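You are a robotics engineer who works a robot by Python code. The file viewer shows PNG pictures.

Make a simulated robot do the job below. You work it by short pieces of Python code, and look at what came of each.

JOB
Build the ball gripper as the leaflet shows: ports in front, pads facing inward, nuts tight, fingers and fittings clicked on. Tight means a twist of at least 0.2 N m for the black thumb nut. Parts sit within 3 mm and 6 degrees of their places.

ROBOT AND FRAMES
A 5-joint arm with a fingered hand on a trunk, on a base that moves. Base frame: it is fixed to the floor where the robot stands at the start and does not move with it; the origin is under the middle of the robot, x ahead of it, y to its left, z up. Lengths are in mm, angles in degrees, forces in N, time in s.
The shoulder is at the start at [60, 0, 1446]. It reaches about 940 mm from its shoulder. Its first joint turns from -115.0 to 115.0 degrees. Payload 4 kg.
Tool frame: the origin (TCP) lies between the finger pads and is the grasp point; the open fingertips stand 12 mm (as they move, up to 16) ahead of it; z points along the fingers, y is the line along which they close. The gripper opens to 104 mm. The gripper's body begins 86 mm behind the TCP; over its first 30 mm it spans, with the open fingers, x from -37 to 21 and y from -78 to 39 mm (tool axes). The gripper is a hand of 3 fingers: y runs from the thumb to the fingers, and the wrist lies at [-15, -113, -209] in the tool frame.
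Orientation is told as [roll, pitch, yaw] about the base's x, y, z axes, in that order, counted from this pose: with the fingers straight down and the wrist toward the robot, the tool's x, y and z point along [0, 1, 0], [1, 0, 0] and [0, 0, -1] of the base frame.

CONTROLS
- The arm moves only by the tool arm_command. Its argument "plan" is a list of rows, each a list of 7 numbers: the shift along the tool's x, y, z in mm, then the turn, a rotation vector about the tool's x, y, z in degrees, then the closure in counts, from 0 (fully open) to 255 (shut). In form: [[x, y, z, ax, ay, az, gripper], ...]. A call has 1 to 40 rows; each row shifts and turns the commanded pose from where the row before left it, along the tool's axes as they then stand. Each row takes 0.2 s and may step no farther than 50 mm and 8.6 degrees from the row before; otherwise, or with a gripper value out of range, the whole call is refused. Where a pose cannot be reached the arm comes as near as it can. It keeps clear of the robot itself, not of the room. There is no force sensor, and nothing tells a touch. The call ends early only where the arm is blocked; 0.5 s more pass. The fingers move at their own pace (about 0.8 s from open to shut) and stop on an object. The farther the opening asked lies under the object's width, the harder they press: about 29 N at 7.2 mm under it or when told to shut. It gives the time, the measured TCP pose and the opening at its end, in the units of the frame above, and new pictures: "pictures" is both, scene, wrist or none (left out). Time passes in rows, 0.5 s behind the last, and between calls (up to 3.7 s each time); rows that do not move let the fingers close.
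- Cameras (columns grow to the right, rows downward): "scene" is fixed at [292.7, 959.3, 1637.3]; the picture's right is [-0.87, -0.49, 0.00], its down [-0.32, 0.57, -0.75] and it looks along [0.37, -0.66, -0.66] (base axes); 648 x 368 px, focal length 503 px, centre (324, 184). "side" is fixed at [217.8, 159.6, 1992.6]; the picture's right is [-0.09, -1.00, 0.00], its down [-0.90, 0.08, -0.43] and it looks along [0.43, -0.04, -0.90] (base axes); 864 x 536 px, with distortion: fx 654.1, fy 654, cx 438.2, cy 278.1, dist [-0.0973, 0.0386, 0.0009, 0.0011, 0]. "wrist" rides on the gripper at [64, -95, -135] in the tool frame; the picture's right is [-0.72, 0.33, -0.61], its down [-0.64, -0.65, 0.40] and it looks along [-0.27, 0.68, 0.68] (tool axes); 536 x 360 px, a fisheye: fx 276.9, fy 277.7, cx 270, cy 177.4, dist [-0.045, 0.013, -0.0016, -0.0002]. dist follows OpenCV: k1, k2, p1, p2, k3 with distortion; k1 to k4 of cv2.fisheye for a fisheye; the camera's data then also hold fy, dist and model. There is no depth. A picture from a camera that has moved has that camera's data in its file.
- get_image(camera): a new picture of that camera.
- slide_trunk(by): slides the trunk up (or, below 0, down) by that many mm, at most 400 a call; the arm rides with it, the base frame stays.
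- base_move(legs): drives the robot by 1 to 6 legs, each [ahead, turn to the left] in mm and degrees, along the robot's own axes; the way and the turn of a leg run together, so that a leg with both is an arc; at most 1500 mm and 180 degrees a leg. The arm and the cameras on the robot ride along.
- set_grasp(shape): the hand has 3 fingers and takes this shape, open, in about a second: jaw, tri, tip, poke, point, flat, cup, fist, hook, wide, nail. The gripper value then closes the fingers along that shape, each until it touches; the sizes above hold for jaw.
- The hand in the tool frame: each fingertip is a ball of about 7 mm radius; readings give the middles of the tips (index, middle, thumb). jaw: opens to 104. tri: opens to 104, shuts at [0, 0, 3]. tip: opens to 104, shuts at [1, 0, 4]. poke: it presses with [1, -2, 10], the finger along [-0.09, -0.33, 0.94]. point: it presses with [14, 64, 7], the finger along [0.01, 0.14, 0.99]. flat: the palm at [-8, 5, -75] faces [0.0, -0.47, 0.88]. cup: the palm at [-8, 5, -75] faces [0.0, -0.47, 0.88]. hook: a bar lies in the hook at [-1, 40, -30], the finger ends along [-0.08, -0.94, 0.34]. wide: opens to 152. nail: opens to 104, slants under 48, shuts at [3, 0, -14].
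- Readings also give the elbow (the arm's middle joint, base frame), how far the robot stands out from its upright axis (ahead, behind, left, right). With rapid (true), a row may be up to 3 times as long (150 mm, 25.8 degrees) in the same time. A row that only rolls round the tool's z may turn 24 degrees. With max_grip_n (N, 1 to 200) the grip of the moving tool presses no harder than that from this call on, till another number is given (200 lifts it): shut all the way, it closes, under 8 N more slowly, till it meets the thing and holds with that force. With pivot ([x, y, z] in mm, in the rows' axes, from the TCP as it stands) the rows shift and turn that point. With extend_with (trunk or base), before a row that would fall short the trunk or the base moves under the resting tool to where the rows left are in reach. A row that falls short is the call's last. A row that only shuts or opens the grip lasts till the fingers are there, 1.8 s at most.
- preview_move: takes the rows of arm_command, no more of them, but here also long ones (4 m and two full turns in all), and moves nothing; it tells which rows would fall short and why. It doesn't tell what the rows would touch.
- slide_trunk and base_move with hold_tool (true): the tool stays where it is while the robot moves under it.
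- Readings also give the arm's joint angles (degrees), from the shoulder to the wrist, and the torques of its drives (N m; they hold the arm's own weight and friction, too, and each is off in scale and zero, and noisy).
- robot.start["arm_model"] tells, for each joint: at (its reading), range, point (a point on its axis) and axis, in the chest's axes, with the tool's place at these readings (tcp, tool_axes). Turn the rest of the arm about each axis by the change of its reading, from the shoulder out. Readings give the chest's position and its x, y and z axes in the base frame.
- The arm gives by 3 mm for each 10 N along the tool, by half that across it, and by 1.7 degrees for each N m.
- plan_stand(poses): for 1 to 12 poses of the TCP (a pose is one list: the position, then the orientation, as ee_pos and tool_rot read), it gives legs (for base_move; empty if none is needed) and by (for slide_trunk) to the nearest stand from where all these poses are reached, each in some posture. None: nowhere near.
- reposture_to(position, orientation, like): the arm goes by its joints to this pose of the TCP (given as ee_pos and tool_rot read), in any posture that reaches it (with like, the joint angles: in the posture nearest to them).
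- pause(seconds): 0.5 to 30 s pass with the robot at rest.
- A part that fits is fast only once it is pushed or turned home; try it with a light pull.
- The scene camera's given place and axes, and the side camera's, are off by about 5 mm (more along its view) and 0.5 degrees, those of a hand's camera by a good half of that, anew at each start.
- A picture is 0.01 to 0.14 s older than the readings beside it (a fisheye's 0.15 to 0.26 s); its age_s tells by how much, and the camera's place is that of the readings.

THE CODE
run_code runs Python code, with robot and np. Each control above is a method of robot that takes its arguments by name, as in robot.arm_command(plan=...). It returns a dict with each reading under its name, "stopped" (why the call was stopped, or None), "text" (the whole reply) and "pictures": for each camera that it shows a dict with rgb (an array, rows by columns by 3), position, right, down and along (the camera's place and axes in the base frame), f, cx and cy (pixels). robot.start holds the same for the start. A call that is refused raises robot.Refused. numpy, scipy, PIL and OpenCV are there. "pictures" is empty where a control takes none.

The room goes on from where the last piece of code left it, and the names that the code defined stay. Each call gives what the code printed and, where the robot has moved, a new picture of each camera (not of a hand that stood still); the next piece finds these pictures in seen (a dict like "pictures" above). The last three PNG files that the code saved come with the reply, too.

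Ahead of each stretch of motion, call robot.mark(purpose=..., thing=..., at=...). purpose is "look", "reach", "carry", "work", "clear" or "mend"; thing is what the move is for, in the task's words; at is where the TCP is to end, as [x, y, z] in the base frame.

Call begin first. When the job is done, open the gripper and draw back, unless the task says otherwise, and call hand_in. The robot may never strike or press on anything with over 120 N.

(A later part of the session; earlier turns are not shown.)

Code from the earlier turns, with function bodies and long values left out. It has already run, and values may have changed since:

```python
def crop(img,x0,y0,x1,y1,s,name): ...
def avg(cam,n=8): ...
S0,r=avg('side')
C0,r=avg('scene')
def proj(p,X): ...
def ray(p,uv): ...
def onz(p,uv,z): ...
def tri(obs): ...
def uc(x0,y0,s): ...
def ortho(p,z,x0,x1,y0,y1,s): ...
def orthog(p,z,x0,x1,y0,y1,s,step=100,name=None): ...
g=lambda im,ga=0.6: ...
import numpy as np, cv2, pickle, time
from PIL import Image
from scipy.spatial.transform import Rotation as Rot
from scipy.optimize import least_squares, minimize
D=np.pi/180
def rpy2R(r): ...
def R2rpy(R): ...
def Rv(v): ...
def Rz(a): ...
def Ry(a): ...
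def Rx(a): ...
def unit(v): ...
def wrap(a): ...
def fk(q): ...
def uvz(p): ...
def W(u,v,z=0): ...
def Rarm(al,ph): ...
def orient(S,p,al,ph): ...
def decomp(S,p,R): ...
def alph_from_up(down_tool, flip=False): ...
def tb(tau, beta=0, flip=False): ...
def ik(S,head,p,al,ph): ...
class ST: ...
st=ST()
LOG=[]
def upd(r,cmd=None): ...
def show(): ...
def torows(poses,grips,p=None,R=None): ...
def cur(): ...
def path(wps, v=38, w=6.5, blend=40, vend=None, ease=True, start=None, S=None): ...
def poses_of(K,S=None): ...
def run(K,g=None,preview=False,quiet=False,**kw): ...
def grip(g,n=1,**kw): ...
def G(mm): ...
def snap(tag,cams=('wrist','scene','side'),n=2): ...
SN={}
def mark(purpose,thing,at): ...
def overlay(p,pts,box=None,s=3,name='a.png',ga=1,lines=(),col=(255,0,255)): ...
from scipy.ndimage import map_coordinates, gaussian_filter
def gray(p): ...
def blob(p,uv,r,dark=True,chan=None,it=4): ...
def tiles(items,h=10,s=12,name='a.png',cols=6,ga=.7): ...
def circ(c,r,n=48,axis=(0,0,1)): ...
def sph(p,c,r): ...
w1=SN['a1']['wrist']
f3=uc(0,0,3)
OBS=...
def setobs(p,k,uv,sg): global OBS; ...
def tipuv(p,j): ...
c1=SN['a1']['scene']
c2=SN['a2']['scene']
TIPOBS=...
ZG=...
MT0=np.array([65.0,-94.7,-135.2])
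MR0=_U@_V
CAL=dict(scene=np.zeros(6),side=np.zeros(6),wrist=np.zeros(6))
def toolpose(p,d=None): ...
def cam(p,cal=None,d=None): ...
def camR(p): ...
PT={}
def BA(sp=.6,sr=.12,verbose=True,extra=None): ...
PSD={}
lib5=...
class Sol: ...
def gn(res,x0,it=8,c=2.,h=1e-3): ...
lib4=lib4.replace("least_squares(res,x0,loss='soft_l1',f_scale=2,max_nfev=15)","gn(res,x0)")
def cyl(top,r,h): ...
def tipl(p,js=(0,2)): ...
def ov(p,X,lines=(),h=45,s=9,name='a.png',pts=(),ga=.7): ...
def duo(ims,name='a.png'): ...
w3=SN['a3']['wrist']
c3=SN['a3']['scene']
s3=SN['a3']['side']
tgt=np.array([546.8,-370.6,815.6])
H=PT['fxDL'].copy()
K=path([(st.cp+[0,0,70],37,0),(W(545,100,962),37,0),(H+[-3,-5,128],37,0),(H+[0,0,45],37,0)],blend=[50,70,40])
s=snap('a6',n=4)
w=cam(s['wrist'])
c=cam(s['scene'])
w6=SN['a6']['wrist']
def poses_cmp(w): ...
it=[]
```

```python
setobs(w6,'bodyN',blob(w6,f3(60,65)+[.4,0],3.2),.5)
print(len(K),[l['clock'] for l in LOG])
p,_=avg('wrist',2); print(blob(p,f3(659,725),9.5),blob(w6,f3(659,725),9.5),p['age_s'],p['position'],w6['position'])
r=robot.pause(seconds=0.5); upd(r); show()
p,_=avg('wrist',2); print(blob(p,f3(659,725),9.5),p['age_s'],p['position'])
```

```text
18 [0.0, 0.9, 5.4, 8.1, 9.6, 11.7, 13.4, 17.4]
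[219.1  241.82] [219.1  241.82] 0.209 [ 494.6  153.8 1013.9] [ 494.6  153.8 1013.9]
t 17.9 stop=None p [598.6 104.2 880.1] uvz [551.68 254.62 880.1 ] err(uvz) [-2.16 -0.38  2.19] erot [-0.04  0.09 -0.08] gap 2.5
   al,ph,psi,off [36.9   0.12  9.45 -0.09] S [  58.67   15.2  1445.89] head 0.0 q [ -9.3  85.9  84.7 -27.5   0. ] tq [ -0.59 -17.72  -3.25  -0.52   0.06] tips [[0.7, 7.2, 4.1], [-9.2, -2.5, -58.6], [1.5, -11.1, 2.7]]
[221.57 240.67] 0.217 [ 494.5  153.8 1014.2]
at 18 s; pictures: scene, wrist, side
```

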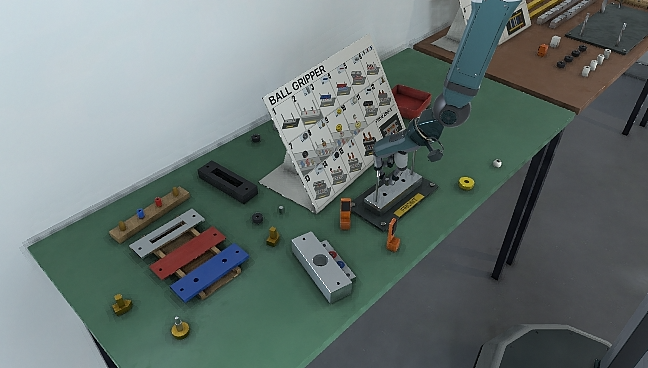

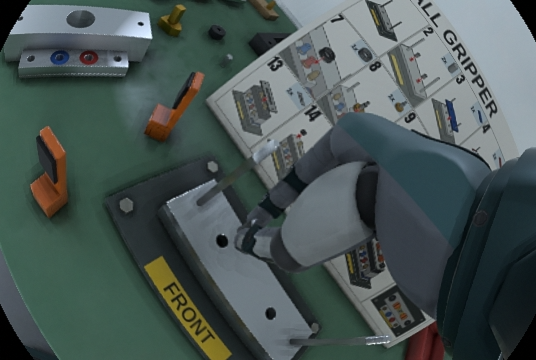

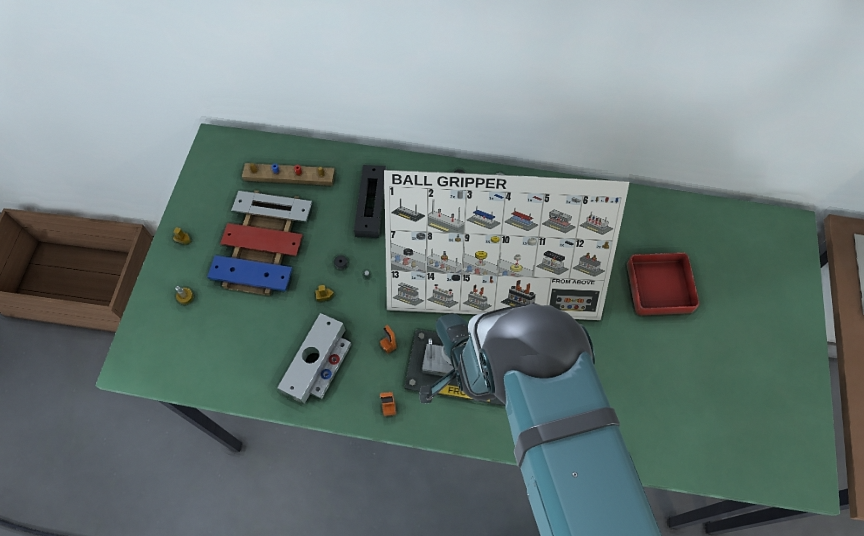

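```python
s=snap('a7',n=4); w7=s['wrist']
for o in list(OBS):
    if o[0] is w6:
        k=o[1]
        # track the patch from the unsettled picture
        def track(pa,uv,pb,guess,h=8):
            A=cv2.getRectSubPix(gray(pa),(2*h+1,2*h+1),tuple(map(float,uv)))
            f=lambda d:((lambda B:(B-B.mean())-(A-A.mean()))(map_coordinates(gray(pb),np.mgrid[-h:h+1,-h:h+1]+np.array([guess[1]+d[1],guess[0]+d[0]])[:,None,None],order=1,mode='nearest'))).ravel()
            return guess+least_squares(f,[0.,0.],diff_step=None,x_scale=1,jac=lambda d:np.stack([(f(d+e)-f(d-e))/.6 for e in .3*np.eye(2)],1)).x
        if k=='bodyN': uv=blob(w7,o[2]+[1,-1.5],3.2)
        else: uv=track(w6,o[2],w7,o[2]+[1.7,-1],h=6 if k!='bore' else 14)
        if k in('fxDL','fxDR'): uv=blob(w7,uv,9.5)
        OBS.append((w7,k,uv,o[3])); print(k,uv-o[2])
for t in ('a1','a2','a6'): SN[t]['wrist']['sg']=[3,3,3,.25,.25,.25]
lib4=lib4.replace("x[18:n0]/np.array([sp]*3+[sr]*3)[np.arange(n0-18)%6]","x[18:n0]/np.concatenate([p.get('sg',[sp]*3+[sr]*3) for p in wp])")
_c,_p,_s=CAL,PT,PSD
exec(lib4); CAL,PT,PSD=_c,_p,_s; open('lib4.py','w').write(lib5+lib4)
w5=SN['a5']['wrist']; w4=SN['a4']['wrist']; w3['sg']=[1.5,1.5,2,.2,.2,.2]; w4['sg']=[1,1,1.5,.2,.2,.2]
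setobs(w3,'dow2b',blob(w3,(240.5,142.5),8,dark=False),.4); setobs(w4,'dow2b',proj(cam(w4),tgt)[0]+[-.7,.3],.6)
setobs(c3,'dow2b',blob(c3,(465.5,113),3,dark=False),.5); setobs(s3,'dow2b',blob(s3,(700,367.5),4,dark=False),.4)
ZG[8].append('dow2b')
# tip observations: index ball outline as seen in the settled open-hand pictures
TIPOBS=[o for o in TIPOBS if o[0]['cam']!='scene']
ct=lambda p,j:proj(cam(p),cam(p)['tp']+cam(p)['tR']@p['tips'][j])[0]
TIPOBS+=[(c1,0,tipuv(c1,0)+[-1,3.3],1.2),(c1,2,tipuv(c1,2)+[-2,3.6],1.2),(c2,0,tipuv(c2,0)+[-.3,2.8],1),(c2,2,tipuv(c2,2)+[-.4,3.5],1)]
BA(sp=.6,sr=.12,verbose=2)
for k in ('fxDL','fxDR','dow1','dow2','dow2b','boltFL'): print(k,PT[k],PSD[k])
w=cam(w7)
print('hole in tool',w['tR'].T@(PT['fxDL']-w['tp']))
duo([ov(w,st.p,[circ(PT['fxDL'],5.1)],h=36,s=11,name=None,ga=.6),ov(cam(s['scene']),st.p+[0,0,-15],[],h=18,s=22,name=None)])
```

```text
fxDL [ 2.47 -1.15]
fxDR [ 3.2  -0.06]
p1 [ 0.79 -2.51]
p4 [-0.31 -3.04]
bodyF [ 0.89 -2.55]
boltFL [ 0.65 -1.58]
boltBL [ 1.7  -1.55]
boltBR [3.33 0.26]
dow1 [ 1.65 -1.45]
bore [ 0.44 -2.97]
sl2 [ 0.99 -1.96]
nut1 [ 0.83 -1.63]
leafBR [ 2.56 -0.65]
leafBL [ 1.28 -1.96]
bodyN [-2.38 -4.69]
side None rms 0.12 [] 
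scene None rms 0.17 [] 
wrist a1 rms 0.56 [] [ 0.07  1.52 -0.12 -0.04  0.02  0.28]
wrist a2 rms 0.91 [] [-0.49  1.7  -1.22  0.    0.01  0.02]
wrist a6 rms 0.19 [] [ 0.23 -0.15  4.7  -0.    0.11 -0.01]
wrist a7 rms 0.48 [('bodyN', [2.0, 1.2])] [ 0.11 -0.17 -0.06 -0.01 -0.02 -0.06]
wrist a3 rms 0.01 [] [ 0.34  0.12  0.23 -0.   -0.    0.  ]
wrist a4 rms 0.02 [] [ 0.04 -0.08  0.17  0.    0.   -0.  ]
scene a3 rms 0.28 [] 
side a3 rms 0.15 [] 
scene a1 rms 0.64 [] 
scene a2 rms 0.49 [] 
cost 22.44870722811671 284
{'scene': array([-5.18,  1.89,  0.48, -0.38, -0.01,  0.22]), 'side': array([-0.86, -1.2 ,  0.5 ,  0.04,  0.09,  0.09]), 'wrist': array([-2.44, -1.28, -1.17,  0.12, -0.3 , -0.03])}
sd wrist [0.93 1.19 1.46 0.17 0.15 0.17]
fxDL [599.68 106.21 833.49] [1.42 1.01 1.91]
fxDR [581.23  36.52 833.5 ] [1.29 1.12 1.91]
dow1 [801.65 252.66 816.43] [2.35 1.33 2.07]
dow2 [ 484.91 -364.57  816.43] [1.19 2.26 2.07]
dow2b [ 546.47 -369.31  816.43] [1.16 2.16 2.07]
boltFL [569.91 177.14 812.04] [1.47 0.99 2.  ]
hole in tool [ 2.    1.37 46.55]
at 18 s; pictures: a.png
```

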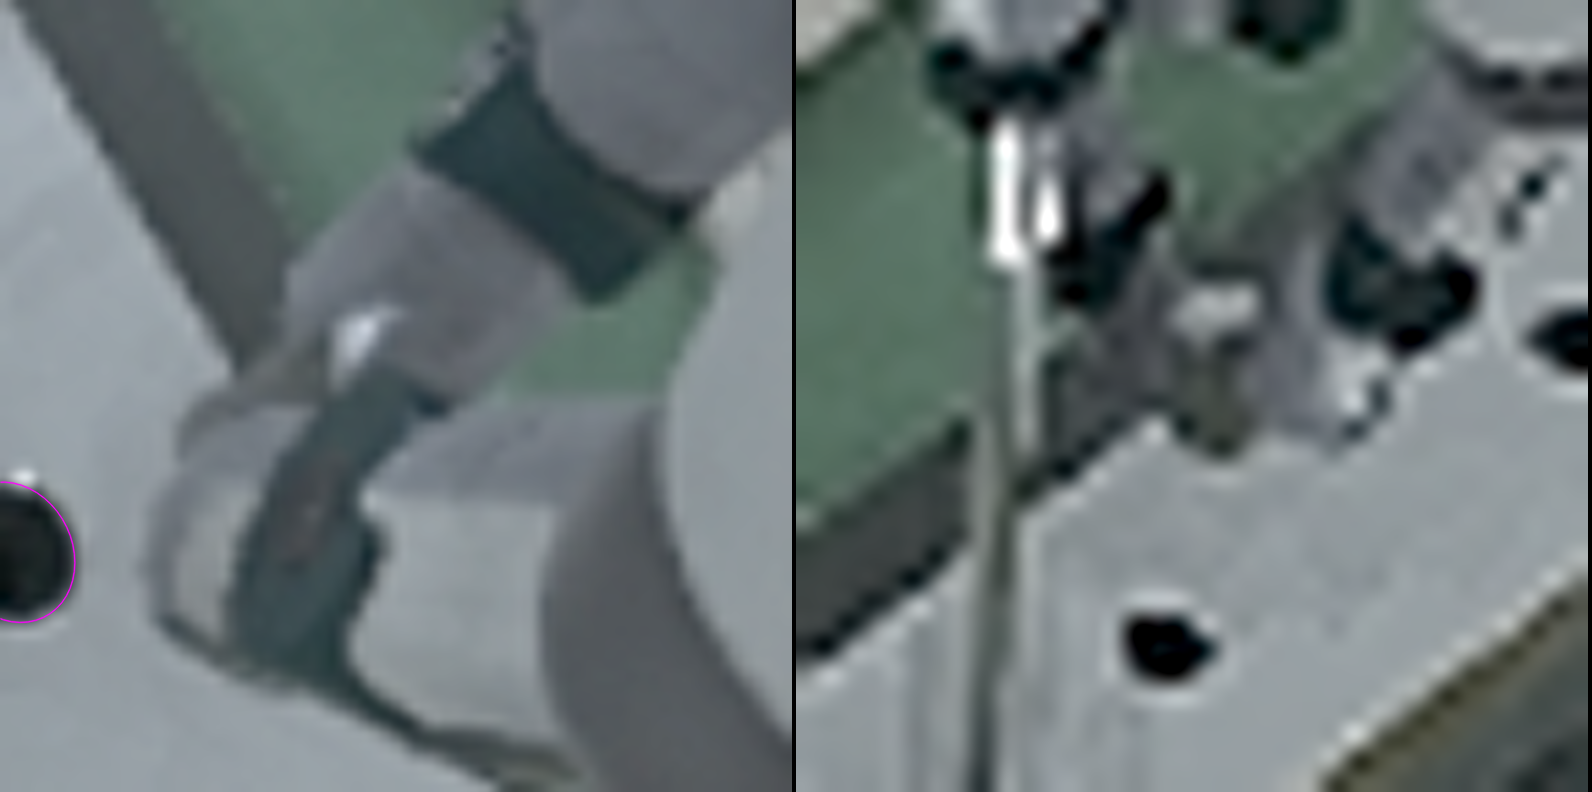

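```python
def T2W(w,x): return w['tp']+np.array(x,float)@w['tR'].T
def W2T(w,x): return (np.array(x,float)-w['tp'])@w['tR']
def cylw(p,top,axis,prof):
    # prof: list of (distance along axis, radius); returns rings and silhouette lines
    a=unit(axis); top=np.array(top,float); L=[circ(top+a*d,r,axis=a) for d,r in prof]
    n=unit(np.cross(a,top-p['position']))
    for sg in (1,-1): L.append(np.array([top+a*d+sg*n*r for d,r in prof]))
    return L
DOW=[(0,3.8),(1.2,5),(14.8,5),(16,3.8)]
w4c=cam(w4); w5c=cam(w5)
t4=W2T(w4c,PT['dow2b']); print(t4)
def dowl(w,t,ax=(0,0,1)): return cylw(w,T2W(w,t),w['tR']@unit(ax),DOW)
ims=[]
for ww,t in ((w4c,t4),(w5c,t4),(w,t4)):
    ims.append(ov(ww,T2W(ww,[0,0,7]),dowl(ww,t),h=22,s=12,name=None,ga=.55))
ims2=[ov(ww,T2W(ww,[0,0,7]),[],h=22,s=12,name=None,ga=.55) for ww in (w4c,w5c,w)]
Image.fromarray(np.vstack([np.hstack(ims),np.hstack(ims2)])).save('a.png')
```

```text
[ 1.57 -1.35 -0.36]
at 18 s; pictures: a.png
```

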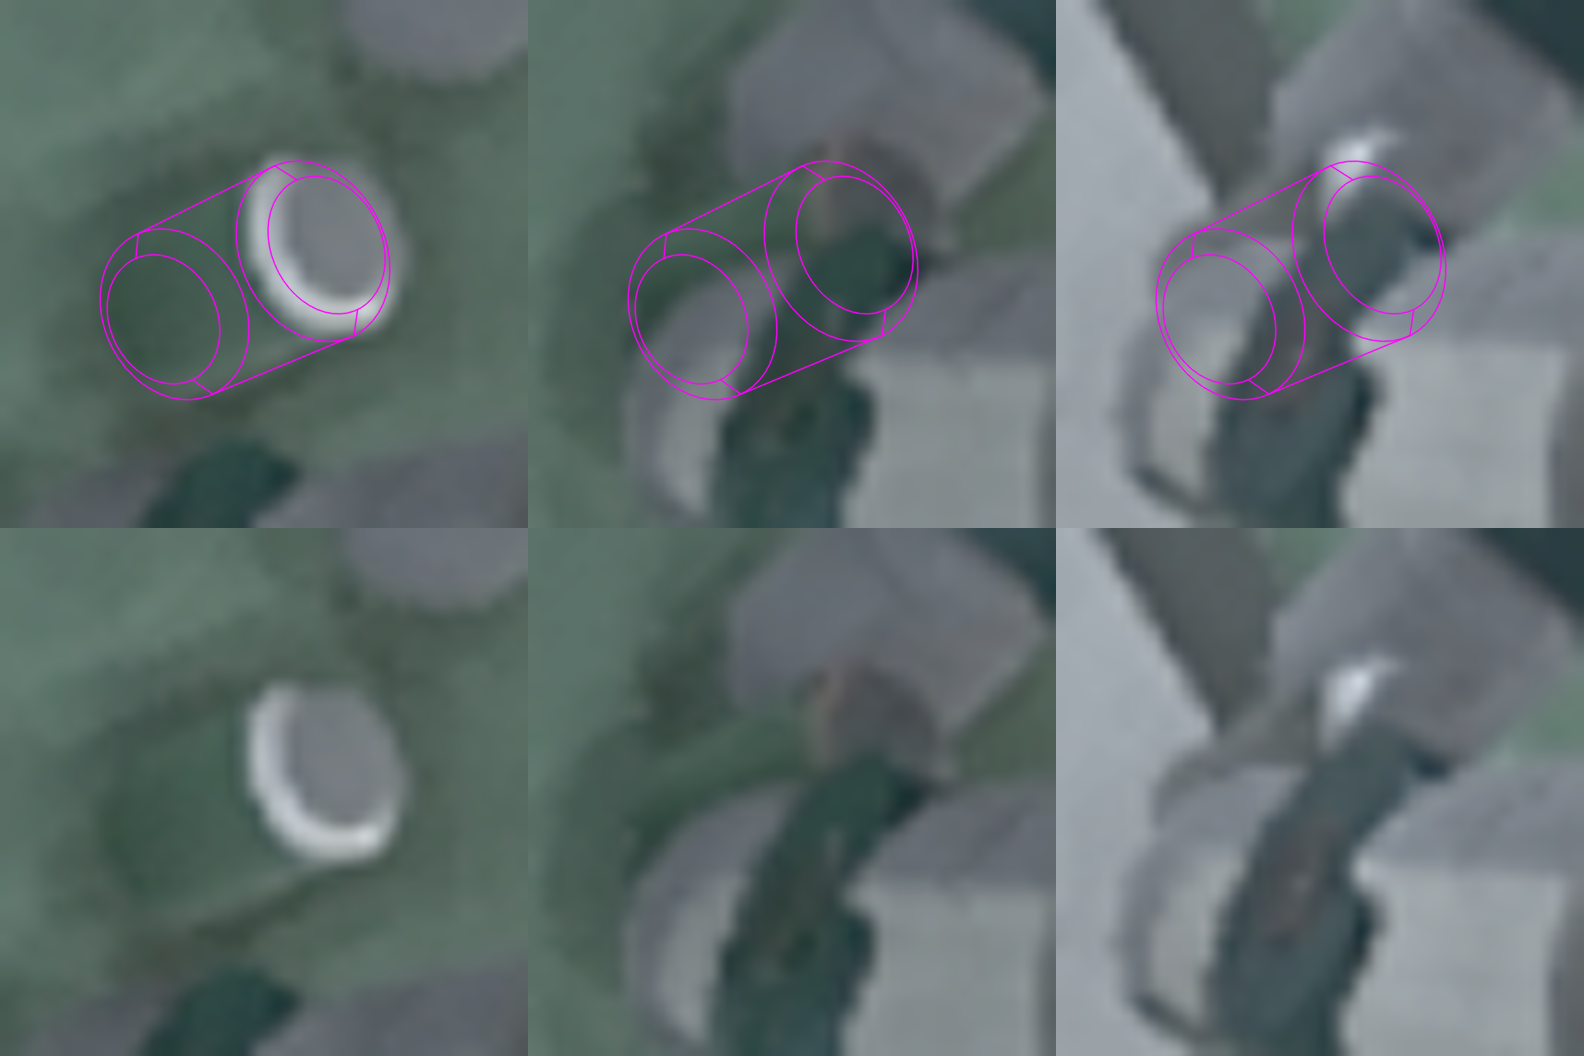

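```python
ims=[]
for t,b in (((2.0,0.3,-1.2),(2.5,-0.8,15.6)),((2.0,0.3,-1.2),(2.2,-0.2,15.6)),((1.8,0.2,-1.2),(1.8,0.2,15.6))):
    t=np.array(t);b=np.array(b);Ln=np.linalg.norm(b-t)
    L=cylw(w,T2W(w,t),w['tR']@unit(b-t),[(0,3.9),(1.1,5),(Ln-1.1,5),(Ln,3.9)])
    ims.append(ov(w,T2W(w,[0,0,7]),L,h=16,s=16,name=None,ga=.7))
c=cam(SN['a7']['scene'])
L=cylw(c,T2W(w,t),w['tR']@unit(b-t),[(0,3.9),(1.1,5),(Ln-1.1,5),(Ln,3.9)])
i2=ov(c,T2W(w,[0,0,22]),L+[circ(PT['fxDL'],5.1)],h=16,s=16,name=None,ga=.7)
i3=ov(w,PT['fxDL'],[circ(PT['fxDL'],5.1)],h=16,s=16,name=None,ga=.7)
i4=ov(w,T2W(w,[0,0,7]),[],h=16,s=16,name=None,ga=.7)
Image.fromarray(np.vstack([np.hstack(ims),np.hstack([i4,i2,i3])])).save('a.png')
```

```text
at 18 s; pictures: a.png
```

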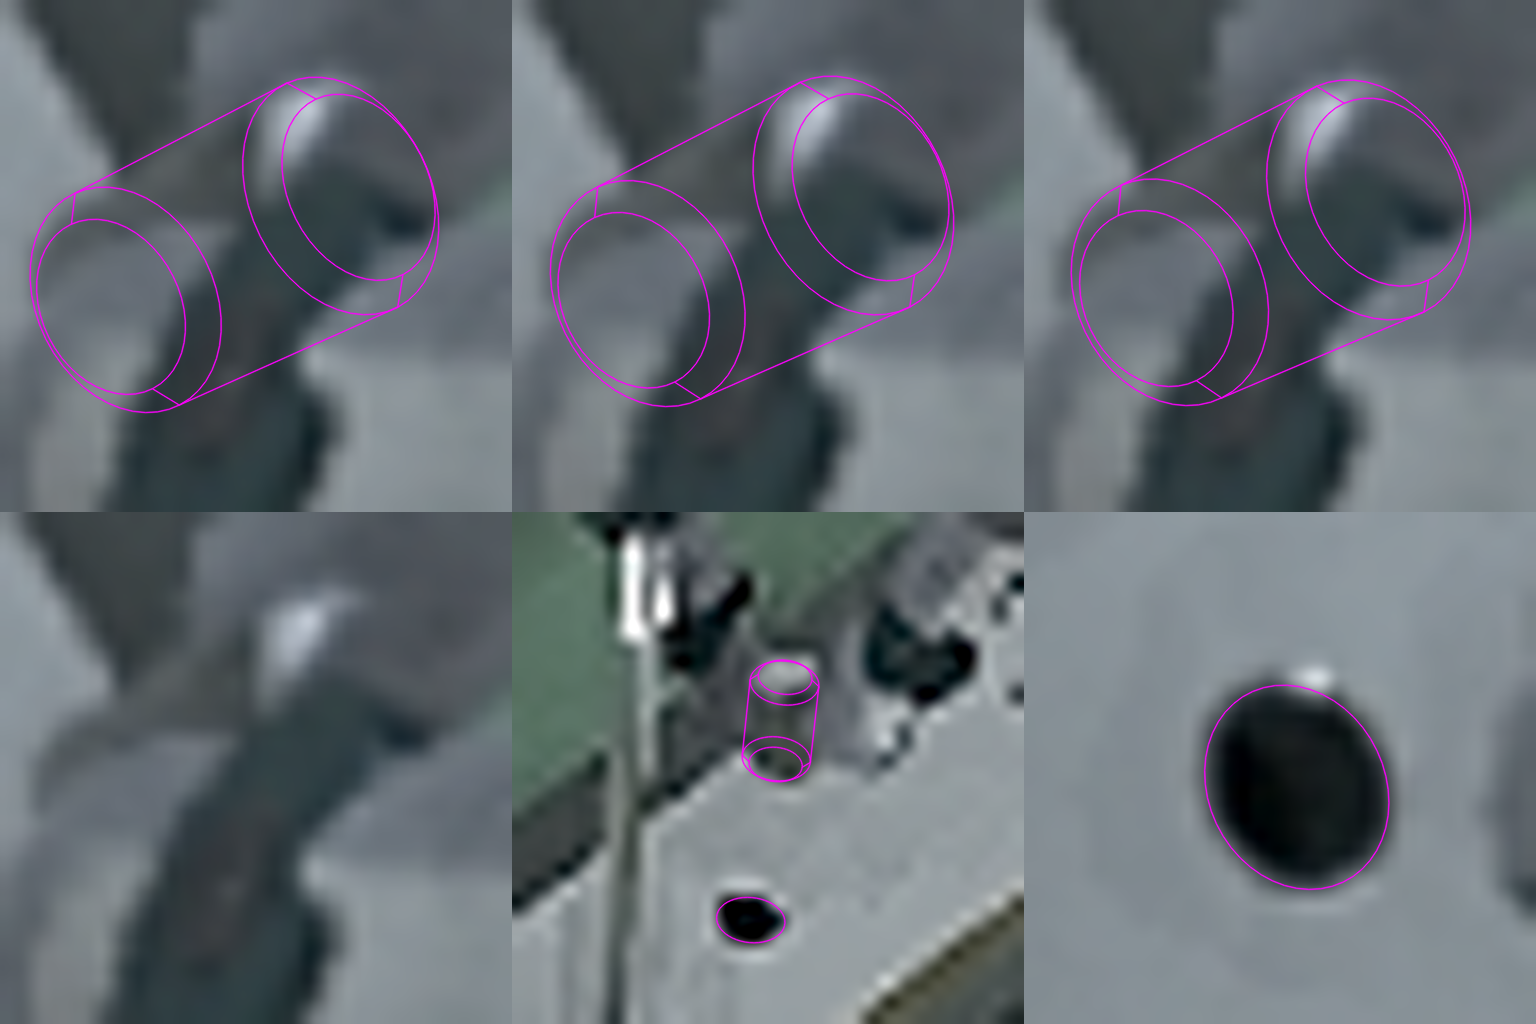

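```python
lib6=r'''
def handmask(p,extra=()):
    m=np.zeros(p['rgb'].shape[:2],np.uint8)
    if p['cam']=='wrist':
        cv2.fillPoly(m,[np.array([(536,140),(492,162),(468,140),(405,122),(350,107),(328,120),(300,145),(283,200),(262,255),(275,285),(295,296),(378,246),(392,285),(430,322),(440,360),(536,360)],np.int32)],1)
        q=cam(p) if '_R' not in p else p
        t=proj(q,q['tp']+p['tips']@q['tR'].T)
        for j,k,wd in ((0,(335,140),34),(1,(345,150),30),(2,(290,262),46)):
            cv2.line(m,tuple(np.round(t[j]).astype(int).tolist()),k,1,wd)
        Y,X=np.mgrid[:m.shape[0],:m.shape[1]]; m[np.hypot(X-270,Y-177.4)>293]=1
    for poly in extra: cv2.fillPoly(m,[np.round(poly).astype(np.int32)],1)
    m[:2]=1;m[-2:]=1;m[:,:2]=1;m[:,-2:]=1
    return m
def seg(a,b,n=None,m=.06):
    a=np.array(a,float);b=np.array(b,float); n=n or max(3,int(np.linalg.norm(b-a)/3))
    return a+np.outer(np.linspace(m,1-m,n),b-a)
def findedges(p,uv,nr,rng,minc=4,chan=None,pol=0):
    t=np.arange(-rng-1.,rng+1.01,.25); I=p['rgb'].astype(np.float32)
    X=uv[:,None,:]+t[None,:,None]*nr[:,None,:]; tg=np.stack([-nr[:,1],nr[:,0]],1)
    v=np.mean([np.stack([map_coordinates(I[:,:,c],[X[...,1]+k*tg[:,None,1],X[...,0]+k*tg[:,None,0]],order=1,mode='nearest') for c in range(3)],-1) for k in (-.7,0,.7)],0)
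    d=(v[:,6:]-v[:,:-6])/1.5; tt=t[3:-3]
    gm=np.sqrt((d**2).mean(-1)) if chan is None else (np.abs(d@chan) if pol==0 else np.maximum(0,pol*(d@chan)))
    i=np.argmax(gm*np.exp(-.5*(tt/(rng*1.2))**2),1); off=np.zeros(len(uv)); ok=np.zeros(len(uv),bool)
    for k in range(len(uv)):
        j=i[k]; pk=gm[k,j]
        lo=j
        while lo>0 and gm[k,lo-1]>pk*.6 and j-lo<5: lo-=1
        hi=j
        while hi<len(tt)-1 and gm[k,hi+1]>pk*.6 and hi-j<5: hi+=1
        w=gm[k,lo:hi+1]-pk*.55; off[k]=(w*tt[lo:hi+1]).sum()/(w.sum()+1e-9); ok[k]=pk>minc and 0<j<len(tt)-1
    return off,ok
def efit(model,x0,sig,rngs=(4,2.5,1.5,1.5),minc=4,sp=.5,verbose=True):
    # model(x) -> list of (camera, list of 3D polylines, mask or None)
    x=np.array(x0,float); x0=x.copy(); sig=np.array(sig,float)
    for rng in rngs:
        M=model(x); dat=[]
        for p,Ls,m in M:
            uv=[];nr=[]
            for L in Ls:
                q=proj(p,L); tg=np.gradient(q,axis=0); tg/=np.linalg.norm(tg,axis=1)[:,None]+1e-9; uv.append(q); nr.append(np.stack([tg[:,1],-tg[:,0]],1))
            uv=np.vstack(uv); nr=np.vstack(nr); H_,W_=p['rgb'].shape[:2]
            off,ok=findedges(p,uv,nr,rng,minc)
            ii=np.clip(np.round(uv).astype(int),0,[W_-1,H_-1]); ok&=(uv[:,0]>2)&(uv[:,1]>2)&(uv[:,0]<W_-3)&(uv[:,1]<H_-3)
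            if m is not None: ok&=m[ii[:,1],ii[:,0]]==0
            dat.append((uv+off[:,None]*nr,nr,ok))
        def res(x):
            o=[(((proj(p,np.vstack(Ls))-t)*nr).sum(1)/sp)[ok] for (p,Ls,m),(t,nr,ok) in zip(model(x),dat)]
            return np.concatenate(o+[(x-x0)/sig])
        s=gn(res,x,it=3,c=1.); x=s.x
    sd=np.sqrt(np.diag(np.linalg.inv(s.jac.T@s.jac))); e=s.fun[:-len(x)]*sp
    efit.dat=dat; efit.M=model(x); efit.sd=sd
    if verbose: print('efit',x,'sd',sd,'n',len(e),'med|e| %.2f'%np.median(np.abs(e)))
    return x
def eshow(i=0,box=None,s=None,name='a.png',ga=.7,lines=()):
    p,Ls,m=efit.M[i]; t,nr,ok=efit.dat[i]; H_,W_=p['rgb'].shape[:2]
    if box is None:
        q=t[ok]; box=(max(0,int(q[:,0].min())-12),max(0,int(q[:,1].min())-12),min(W_,int(q[:,0].max())+12),min(H_,int(q[:,1].max())+12))
    s=s or int(max(2,min(14,900/(box[2]-box[0]),900/(box[3]-box[1]))))
    im=overlay(p,[],box,s,None,ga,list(Ls)+list(lines))
    for q in (t[ok]-box[:2]+.5)*s-.5: cv2.circle(im,(int(round(q[0])),int(round(q[1]))),1,(0,255,255),-1)
    if name: Image.fromarray(im).save(name)
    return im
def rect(a,b,z=0,c=(0,0)):
    C=[(c[0]-a,c[1]-b,z),(c[0]+a,c[1]-b,z),(c[0]+a,c[1]+b,z),(c[0]-a,c[1]+b,z)]
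    return [seg(C[i],C[(i+1)%4]) for i in range(4)]
def place(Ls,p,R): return [np.array(L)@R.T+p for L in Ls]
def settle(K,n=2): return np.vstack([K]+[K[-1:]]*n)
'''
exec(lib6); open('lib6.py','w').write(lib6)
FC=(PT['fxDL']+PT['fxDR'])/2; FY=np.degrees(np.arctan2(*(PT['fxDL']-PT['fxDR'])[[1,0]]))-90; print(FC,FY,np.linalg.norm(PT['fxDL']-PT['fxDR']))
def fixm(x): return place(rect(x[4],x[5])+[circ([0,s_*x[6],0],x[7],24) for s_ in (1,-1)],x[:3],Rz(x[3]))
cs=[cam(w7),cam(w1),cam(S0),cam(C0)]; ms=[handmask(cs[0]),handmask(cs[1]),None,None]
xf=efit(lambda x:[(c_,fixm(x),m_) for c_,m_ in zip(cs,ms)],[*FC,FY,25,82,36,5.1],[1,1,1,1,3,3,.5,.5],rngs=(3,2,1.5))
duo([eshow(0,name=None,s=5),eshow(1,name=None,s=5)])
```

```text
[590.45  71.37 833.5 ] -14.83087353103376 72.08459005781424
efit [590.65  71.39 833.44 -14.85  25.02  82.25  36.08   5.16] sd [0.07 0.05 0.13 0.04 0.04 0.07 0.07 0.05] n 710 med|e| 0.10
at 18 s; pictures: a.png
```

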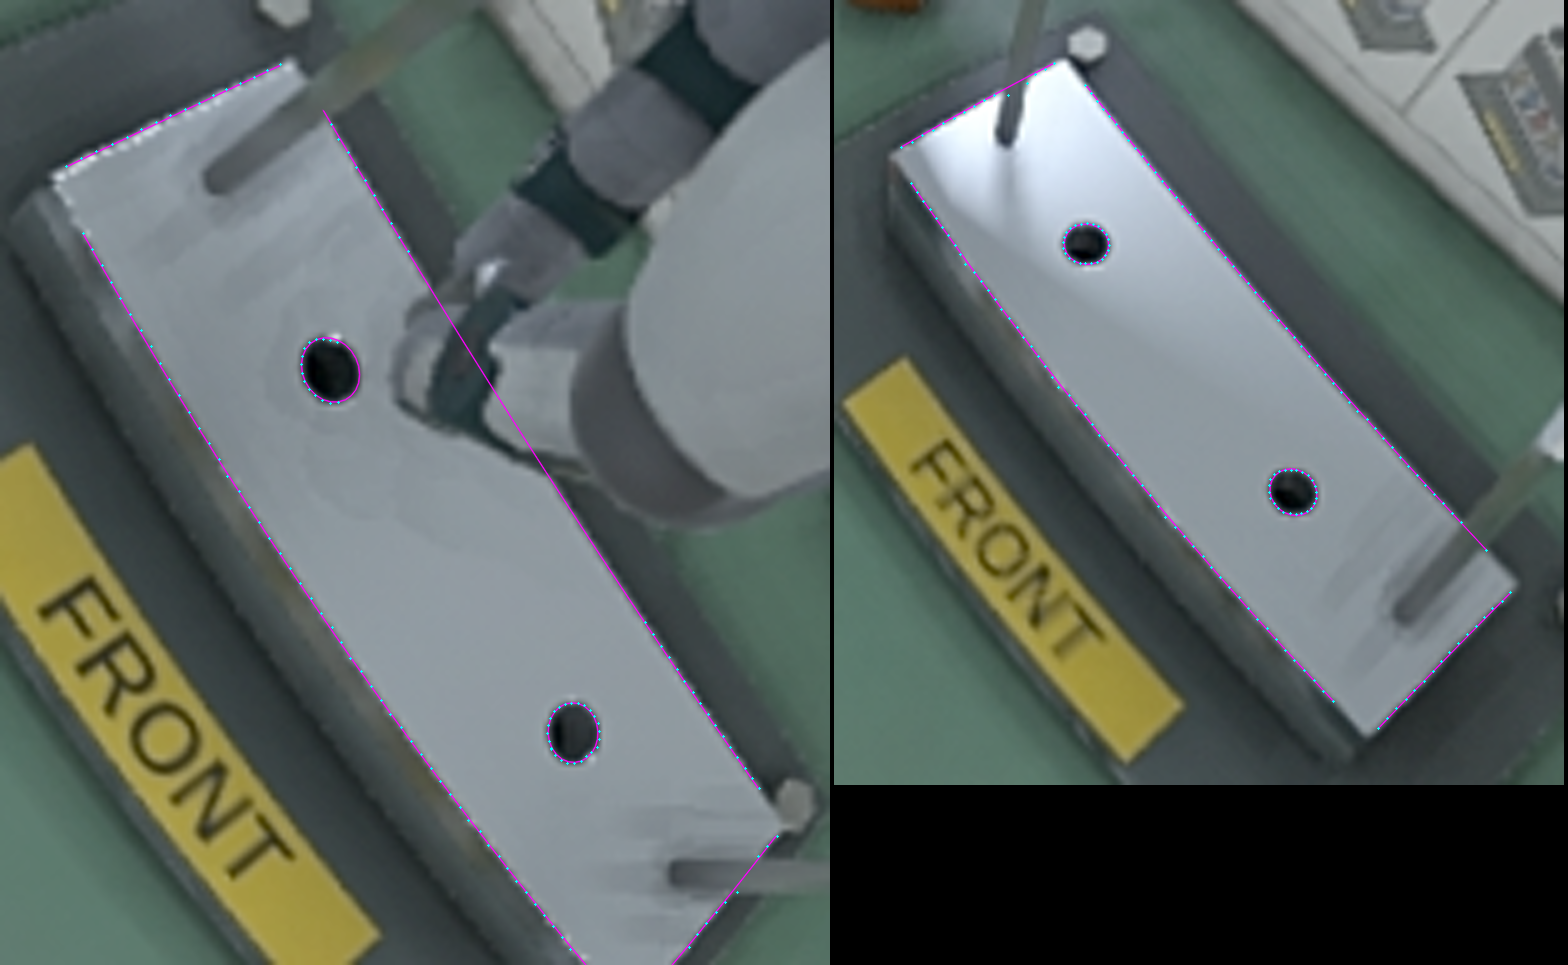

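```python
w=cam(w7); tipb=np.array([2.2,-0.2,15.6])
d=PT['fxDL']+[0,0,3]-T2W(w,tipb); print(d)
K=settle(path([(st.cp+d,37,0)],v=12))
run(K)
s=snap('a8',n=4); w8=s['wrist']
def fixcurves(): return fixm(xf)
def locate(p,curves,sig=(1,1,1,.12,.12,.12),extra=(),**kw):
    m=handmask(p,extra)
    p['d']=efit(lambda d:[(cam(p,None,d),curves,m)],np.zeros(6),sig,**kw); return cam(p)
w=locate(w8,fixcurves(),rngs=(3,2,1.5))
t=np.array([2.0,0.3,-1.2])
L=cylw(w,T2W(w,t),w['tR']@unit(tipb-t),[(0,3.9),(1.1,5),(15.7,5),(16.8,3.9)])
print('hole in tool',W2T(w,PT['fxDL']),'need',PT['fxDL']-T2W(w,tipb))
c=cam(s['scene'])
duo([eshow(0,name=None,s=3),ov(w,T2W(w,[0,0,10]),L+[circ(PT['fxDL'],5.1)],h=18,s=14,name=None),ov(c,PT['fxDL']+[0,0,8],[circ(PT['fxDL'],5.1)],h=14,s=16,name=None)])
```

```text
[  1.54   0.04 -27.95]
t 19.5 stop=None p [602.1 103.9 851.4] uvz [555.14 255.23 851.4 ] err(uvz) [-0.18 -0.2   1.44] erot [-0.08  0.18 -0.04] gap 2.5
   al,ph,psi,off [36.8   0.02  9.32 -0.01] S [  58.64   15.29 1445.89] head 0.0 q [ -9.2  91.1  78.7 -26.6   0. ] tq [ -0.34 -18.62  -3.02  -0.66   0.03] tips [[0.7, 7.2, 4.1], [-9.2, -2.5, -58.6], [1.7, -10.9, 3.2]]
efit [-0.72 -0.07 -0.86  0.03 -0.01 -0.03] sd [0.12 0.09 0.18 0.1  0.1  0.07] n 119 med|e| 0.11
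hole in tool [ 2.61 -1.24 17.05] need [-1.1   0.24 -1.45]
at 20 s; pictures: scene, wrist, side, a.png
```

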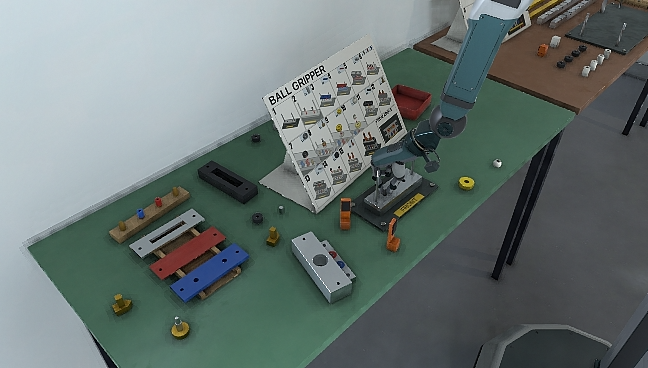

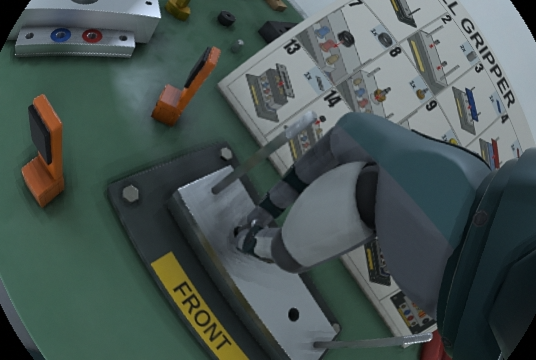

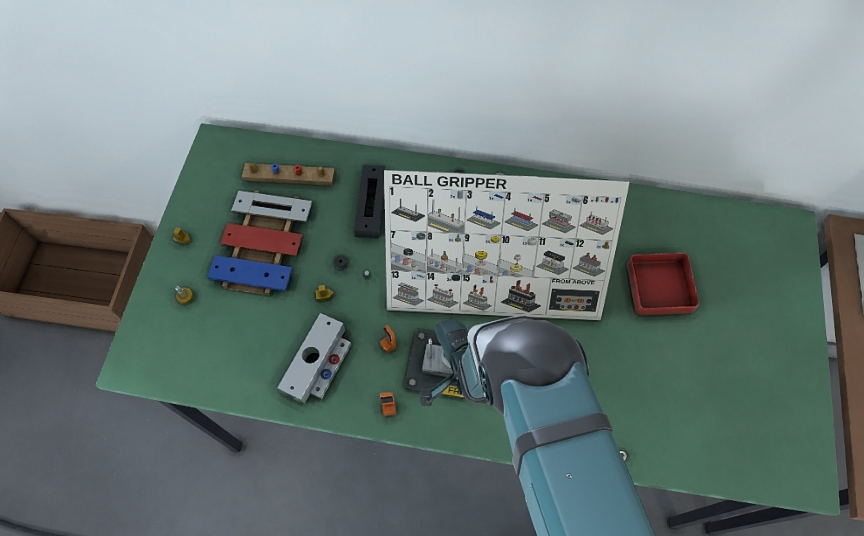

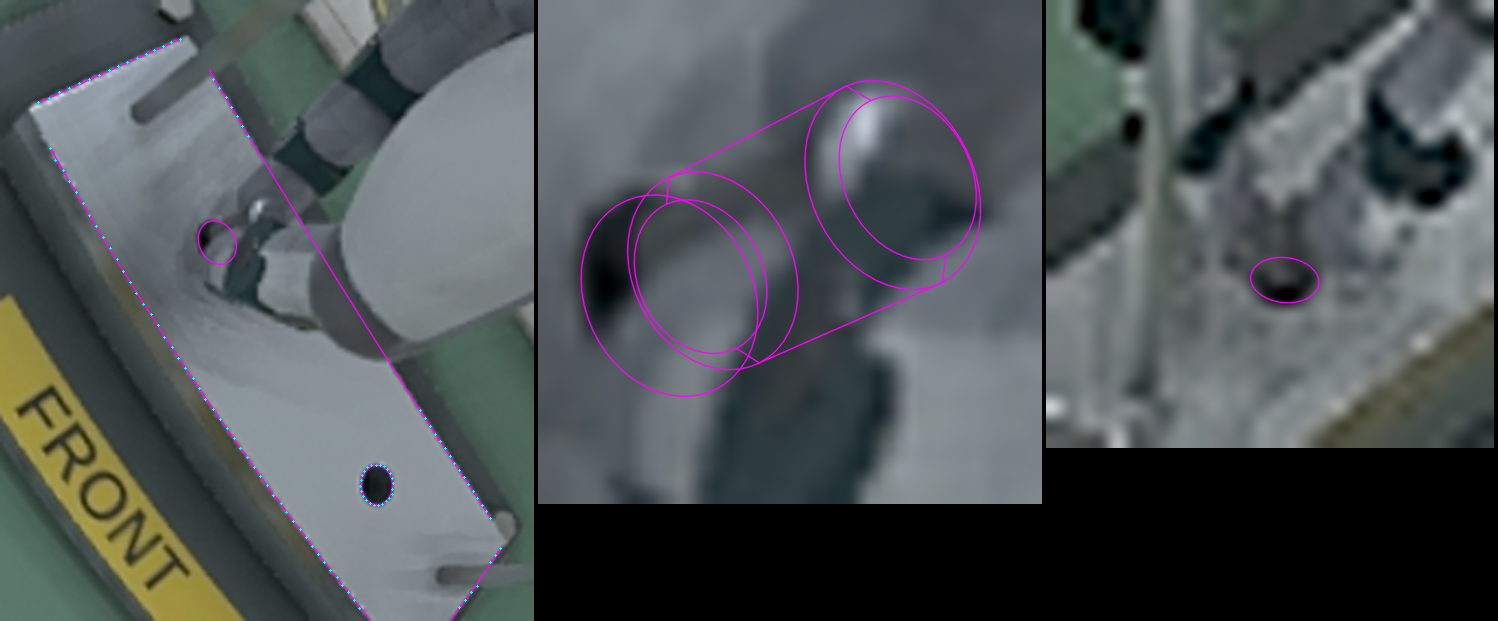

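```python
p0=st.cp+[-1.3,.25,0]
K=settle(np.array([np.r_[p0+[0,0,-z],37,0] for z in (0.6,2.2,4,5.8)]))
run(K)
s=snap('a9',n=4); w9=s['wrist']
w=locate(w9,fixcurves(),rngs=(3,2,1.5))
L=cylw(w,T2W(w,t),w['tR']@unit(tipb-t),[(0,3.9),(1.1,5),(15.7,5),(16.8,3.9)])
print('need',PT['fxDL']-T2W(w,tipb),'true-cmd',w['tp']-st.cp)
c=cam(s['scene'])
duo([ov(w,T2W(w,[0,0,10]),L+[circ(PT['fxDL'],5.1)],h=18,s=14,name=None),ov(w,T2W(w,[0,0,10]),[],h=18,s=14,name=None),ov(c,PT['fxDL']+[0,0,8],[circ(PT['fxDL'],5.1)],h=14,s=16,name=None)])
```

```text
t 20.8 stop=None p [601.7 106.3 847.4] uvz [554.14 257.44 847.4 ] err(uvz) [0.14 2.11 3.24] erot [ 0.13 -0.05 -0.08] gap 2.3
   al,ph,psi,off [37.1   0.31  9.61 -0.11] S [  58.5    15.05 1445.91] head 0.0 q [ -9.4  91.8  78.  -26.8   0.1] tq [ -0.69 -16.18  -2.29  -0.21   0.  ] tips [[0.7, 7.2, 4.1], [-9.2, -2.5, -58.6], [0.3, -10.9, 3.2]]
efit [-1.03 -0.98 -0.73 -0.02  0.04  0.03] sd [0.13 0.09 0.18 0.09 0.11 0.08] n 117 med|e| 0.10
need [-0.44 -1.27  2.42] true-cmd [-0.36  1.02  2.51]
at 21 s; pictures: scene, wrist, side, a.png
```

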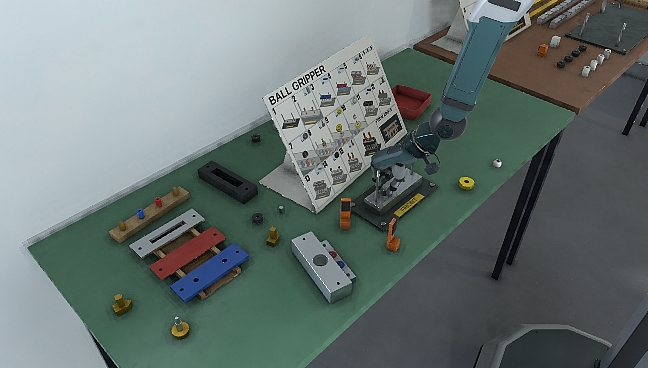

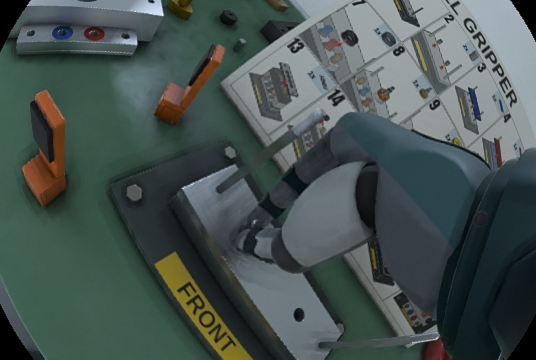

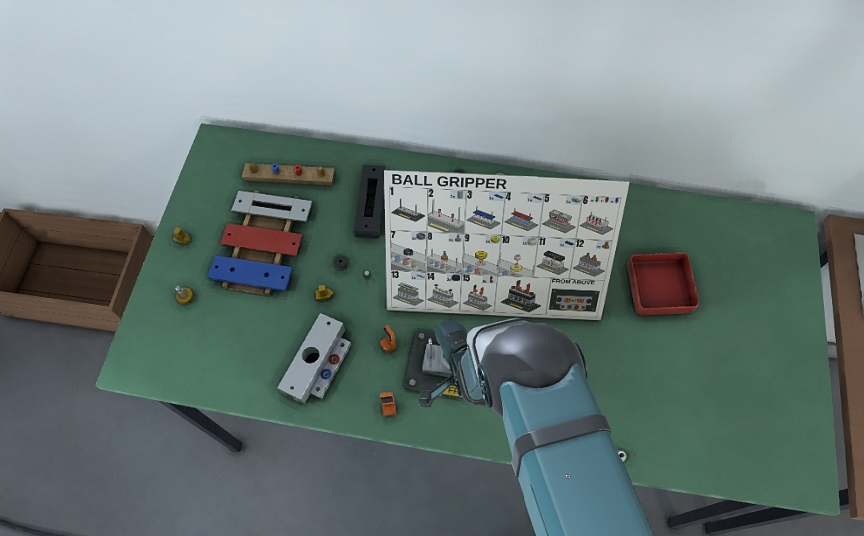

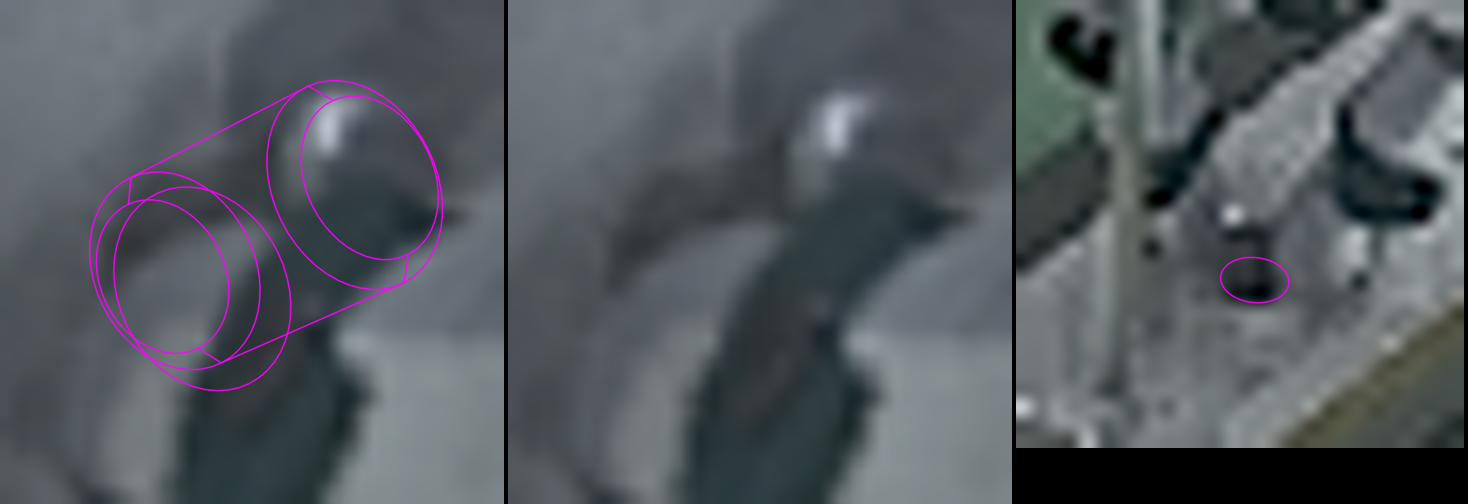

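```python
p0=st.cp+[-.3,-1.1,0]
K=settle(np.array([np.r_[p0+[0,0,-z],37,0] for z in (0.3,1.5)]))
run(K)
def chk(tag):
    s=snap(tag,n=4)
    w=locate(s['wrist'],fixcurves(),rngs=(3,2,1.5))
    L=cylw(w,T2W(w,t),w['tR']@unit(tipb-t),[(0,3.9),(1.1,5),(15.7,5),(16.8,3.9)])
    print('need',H-T2W(w,tipb),'true-cmd',w['tp']-st.cp,'z',w['tp'][2])
    c=cam(s['scene'])
    duo([ov(w,T2W(w,[0,0,10]),L+[circ(H,5.1)],h=18,s=14,name=None),ov(w,T2W(w,[0,0,10]),[],h=18,s=14,name=None),ov(c,H+[0,0,8],[circ(H,5.1)],h=14,s=16,name=None)])
    return w
H=PT['fxDL'].copy()
w=chk('a10')
```

```text
t 21.7 stop=None p [601.7 106.3 847.4] uvz [554.14 257.44 847.4 ] err(uvz) [0.14 3.25 4.74] erot [ 0.17 -0.14  0.01] gap 2.3
   al,ph,psi,off [37.2  0.3  9.6 -0.1] S [  58.28   15.09 1445.92] head 0.0 q [ -9.4  91.9  78.  -26.9   0.1] tq [ -0.43 -15.36  -1.64   0.08  -0.01] tips [[0.7, 7.2, 4.1], [-9.2, -2.5, -58.6], [0.3, -10.9, 3.2]]
efit [-1.08 -0.96 -0.84 -0.03  0.    0.04] sd [0.13 0.09 0.18 0.09 0.1  0.08] n 119 med|e| 0.11
need [-0.43 -1.29  2.53] true-cmd [-0.11  2.14  3.9 ] z 846.560984046384
at 22 s; pictures: scene, wrist, side, a.png
```

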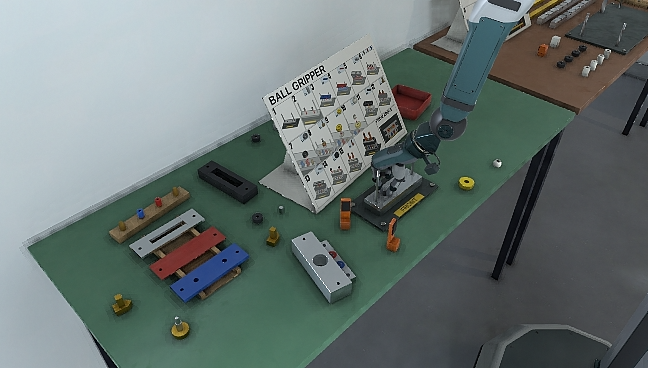

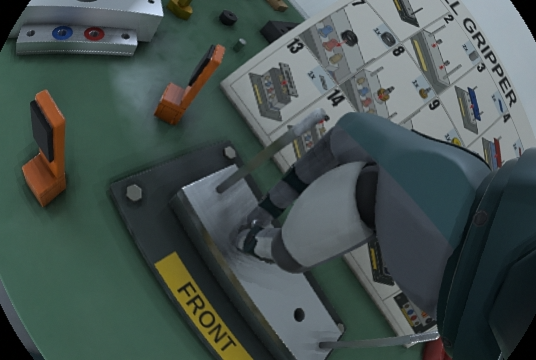

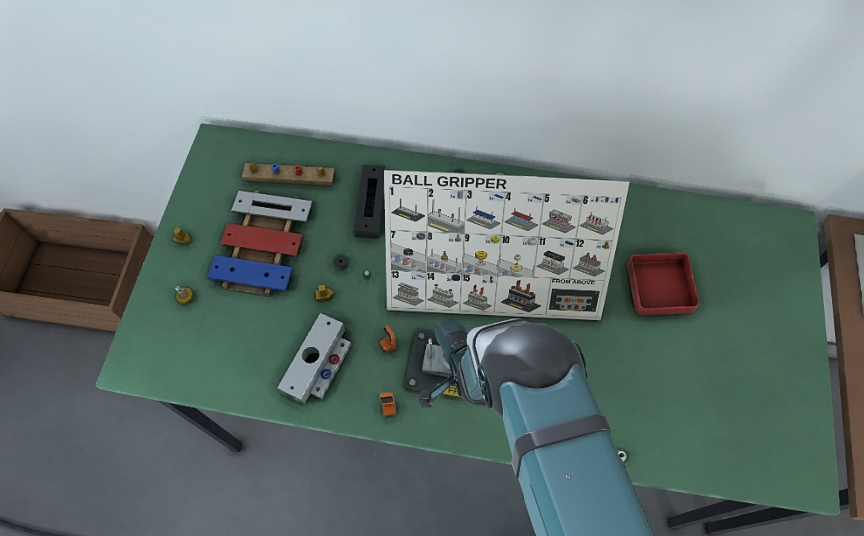

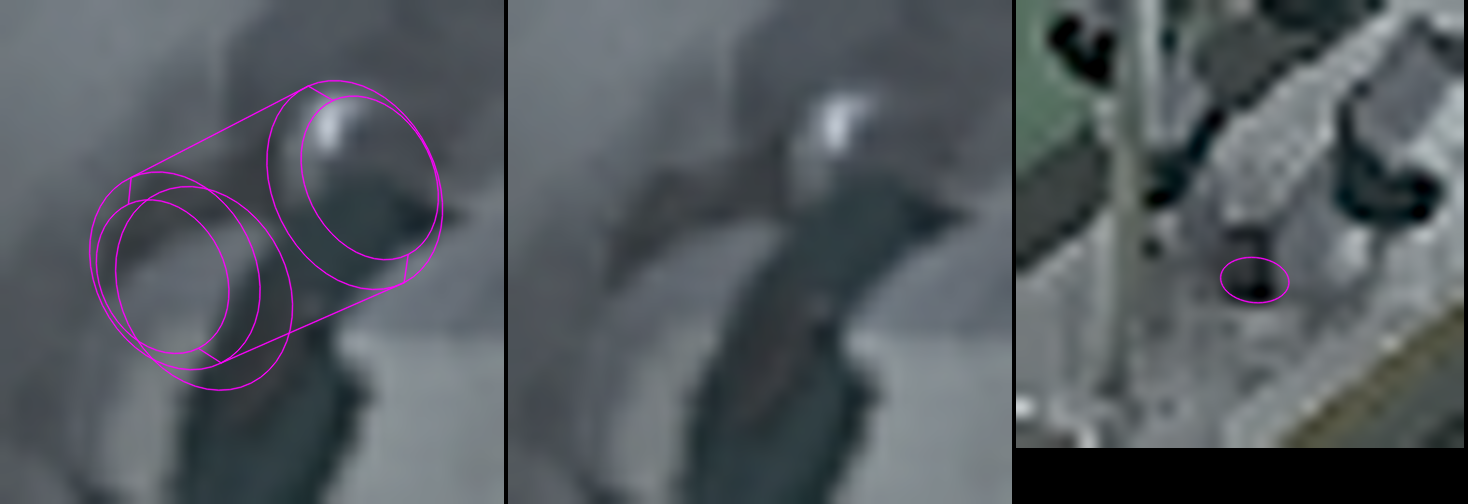

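```python
p0=st.cp+[0,1.5,2.6]
K=np.array([np.r_[p0,37,0],np.r_[p0+[0,0,.6],37,0],np.r_[p0+[0,0,1.5],37,0],np.r_[p0+[0,0,2.5],37,0]])
mark('clear','dowel pin',p0+[0,0,2.5])
run(settle(K),g=[255,G(10),G(18),G(24),G(24),G(24)])
s=snap('a11',n=4)
w=locate(s['wrist'],fixcurves(),rngs=(3,2,1.5)); c=cam(s['scene'])
L=cylw(w,H+[0,0,8],[0,0,-1],[(0,3.9),(1.1,5),(8,5)])
duo([ov(w,H+[0,0,8],L,h=22,s=12,name=None),ov(w,H+[0,0,8],[],h=22,s=12,name=None),ov(c,H+[0,0,8],[circ(H,5.1)],h=14,s=16,name=None)])
```

```text
t 23.6 stop=None p [598.5 106.9 848.1] uvz [550.89 257.2  848.1 ] err(uvz) [-2.72  1.55  0.34] erot [ 0.09  0.04 -0.13] gap 22.8
   al,ph,psi,off [37.    0.42  9.75 -0.19] S [  58.67   15.2  1445.89] head 0.0 q [ -9.5  91.4  78.6 -26.9   0.2] tq [ -0.4  -17.76  -3.47  -0.61   0.05] tips [[-0.2, 18.5, 4.3], [-8.9, -3.9, -48.2], [0.2, -20.6, 3.3]]
efit [ 0.83 -1.02  0.34  0.03  0.01  0.05] sd [0.13 0.09 0.18 0.09 0.1  0.08] n 120 med|e| 0.12
at 24 s; pictures: scene, wrist, side, a.png
```

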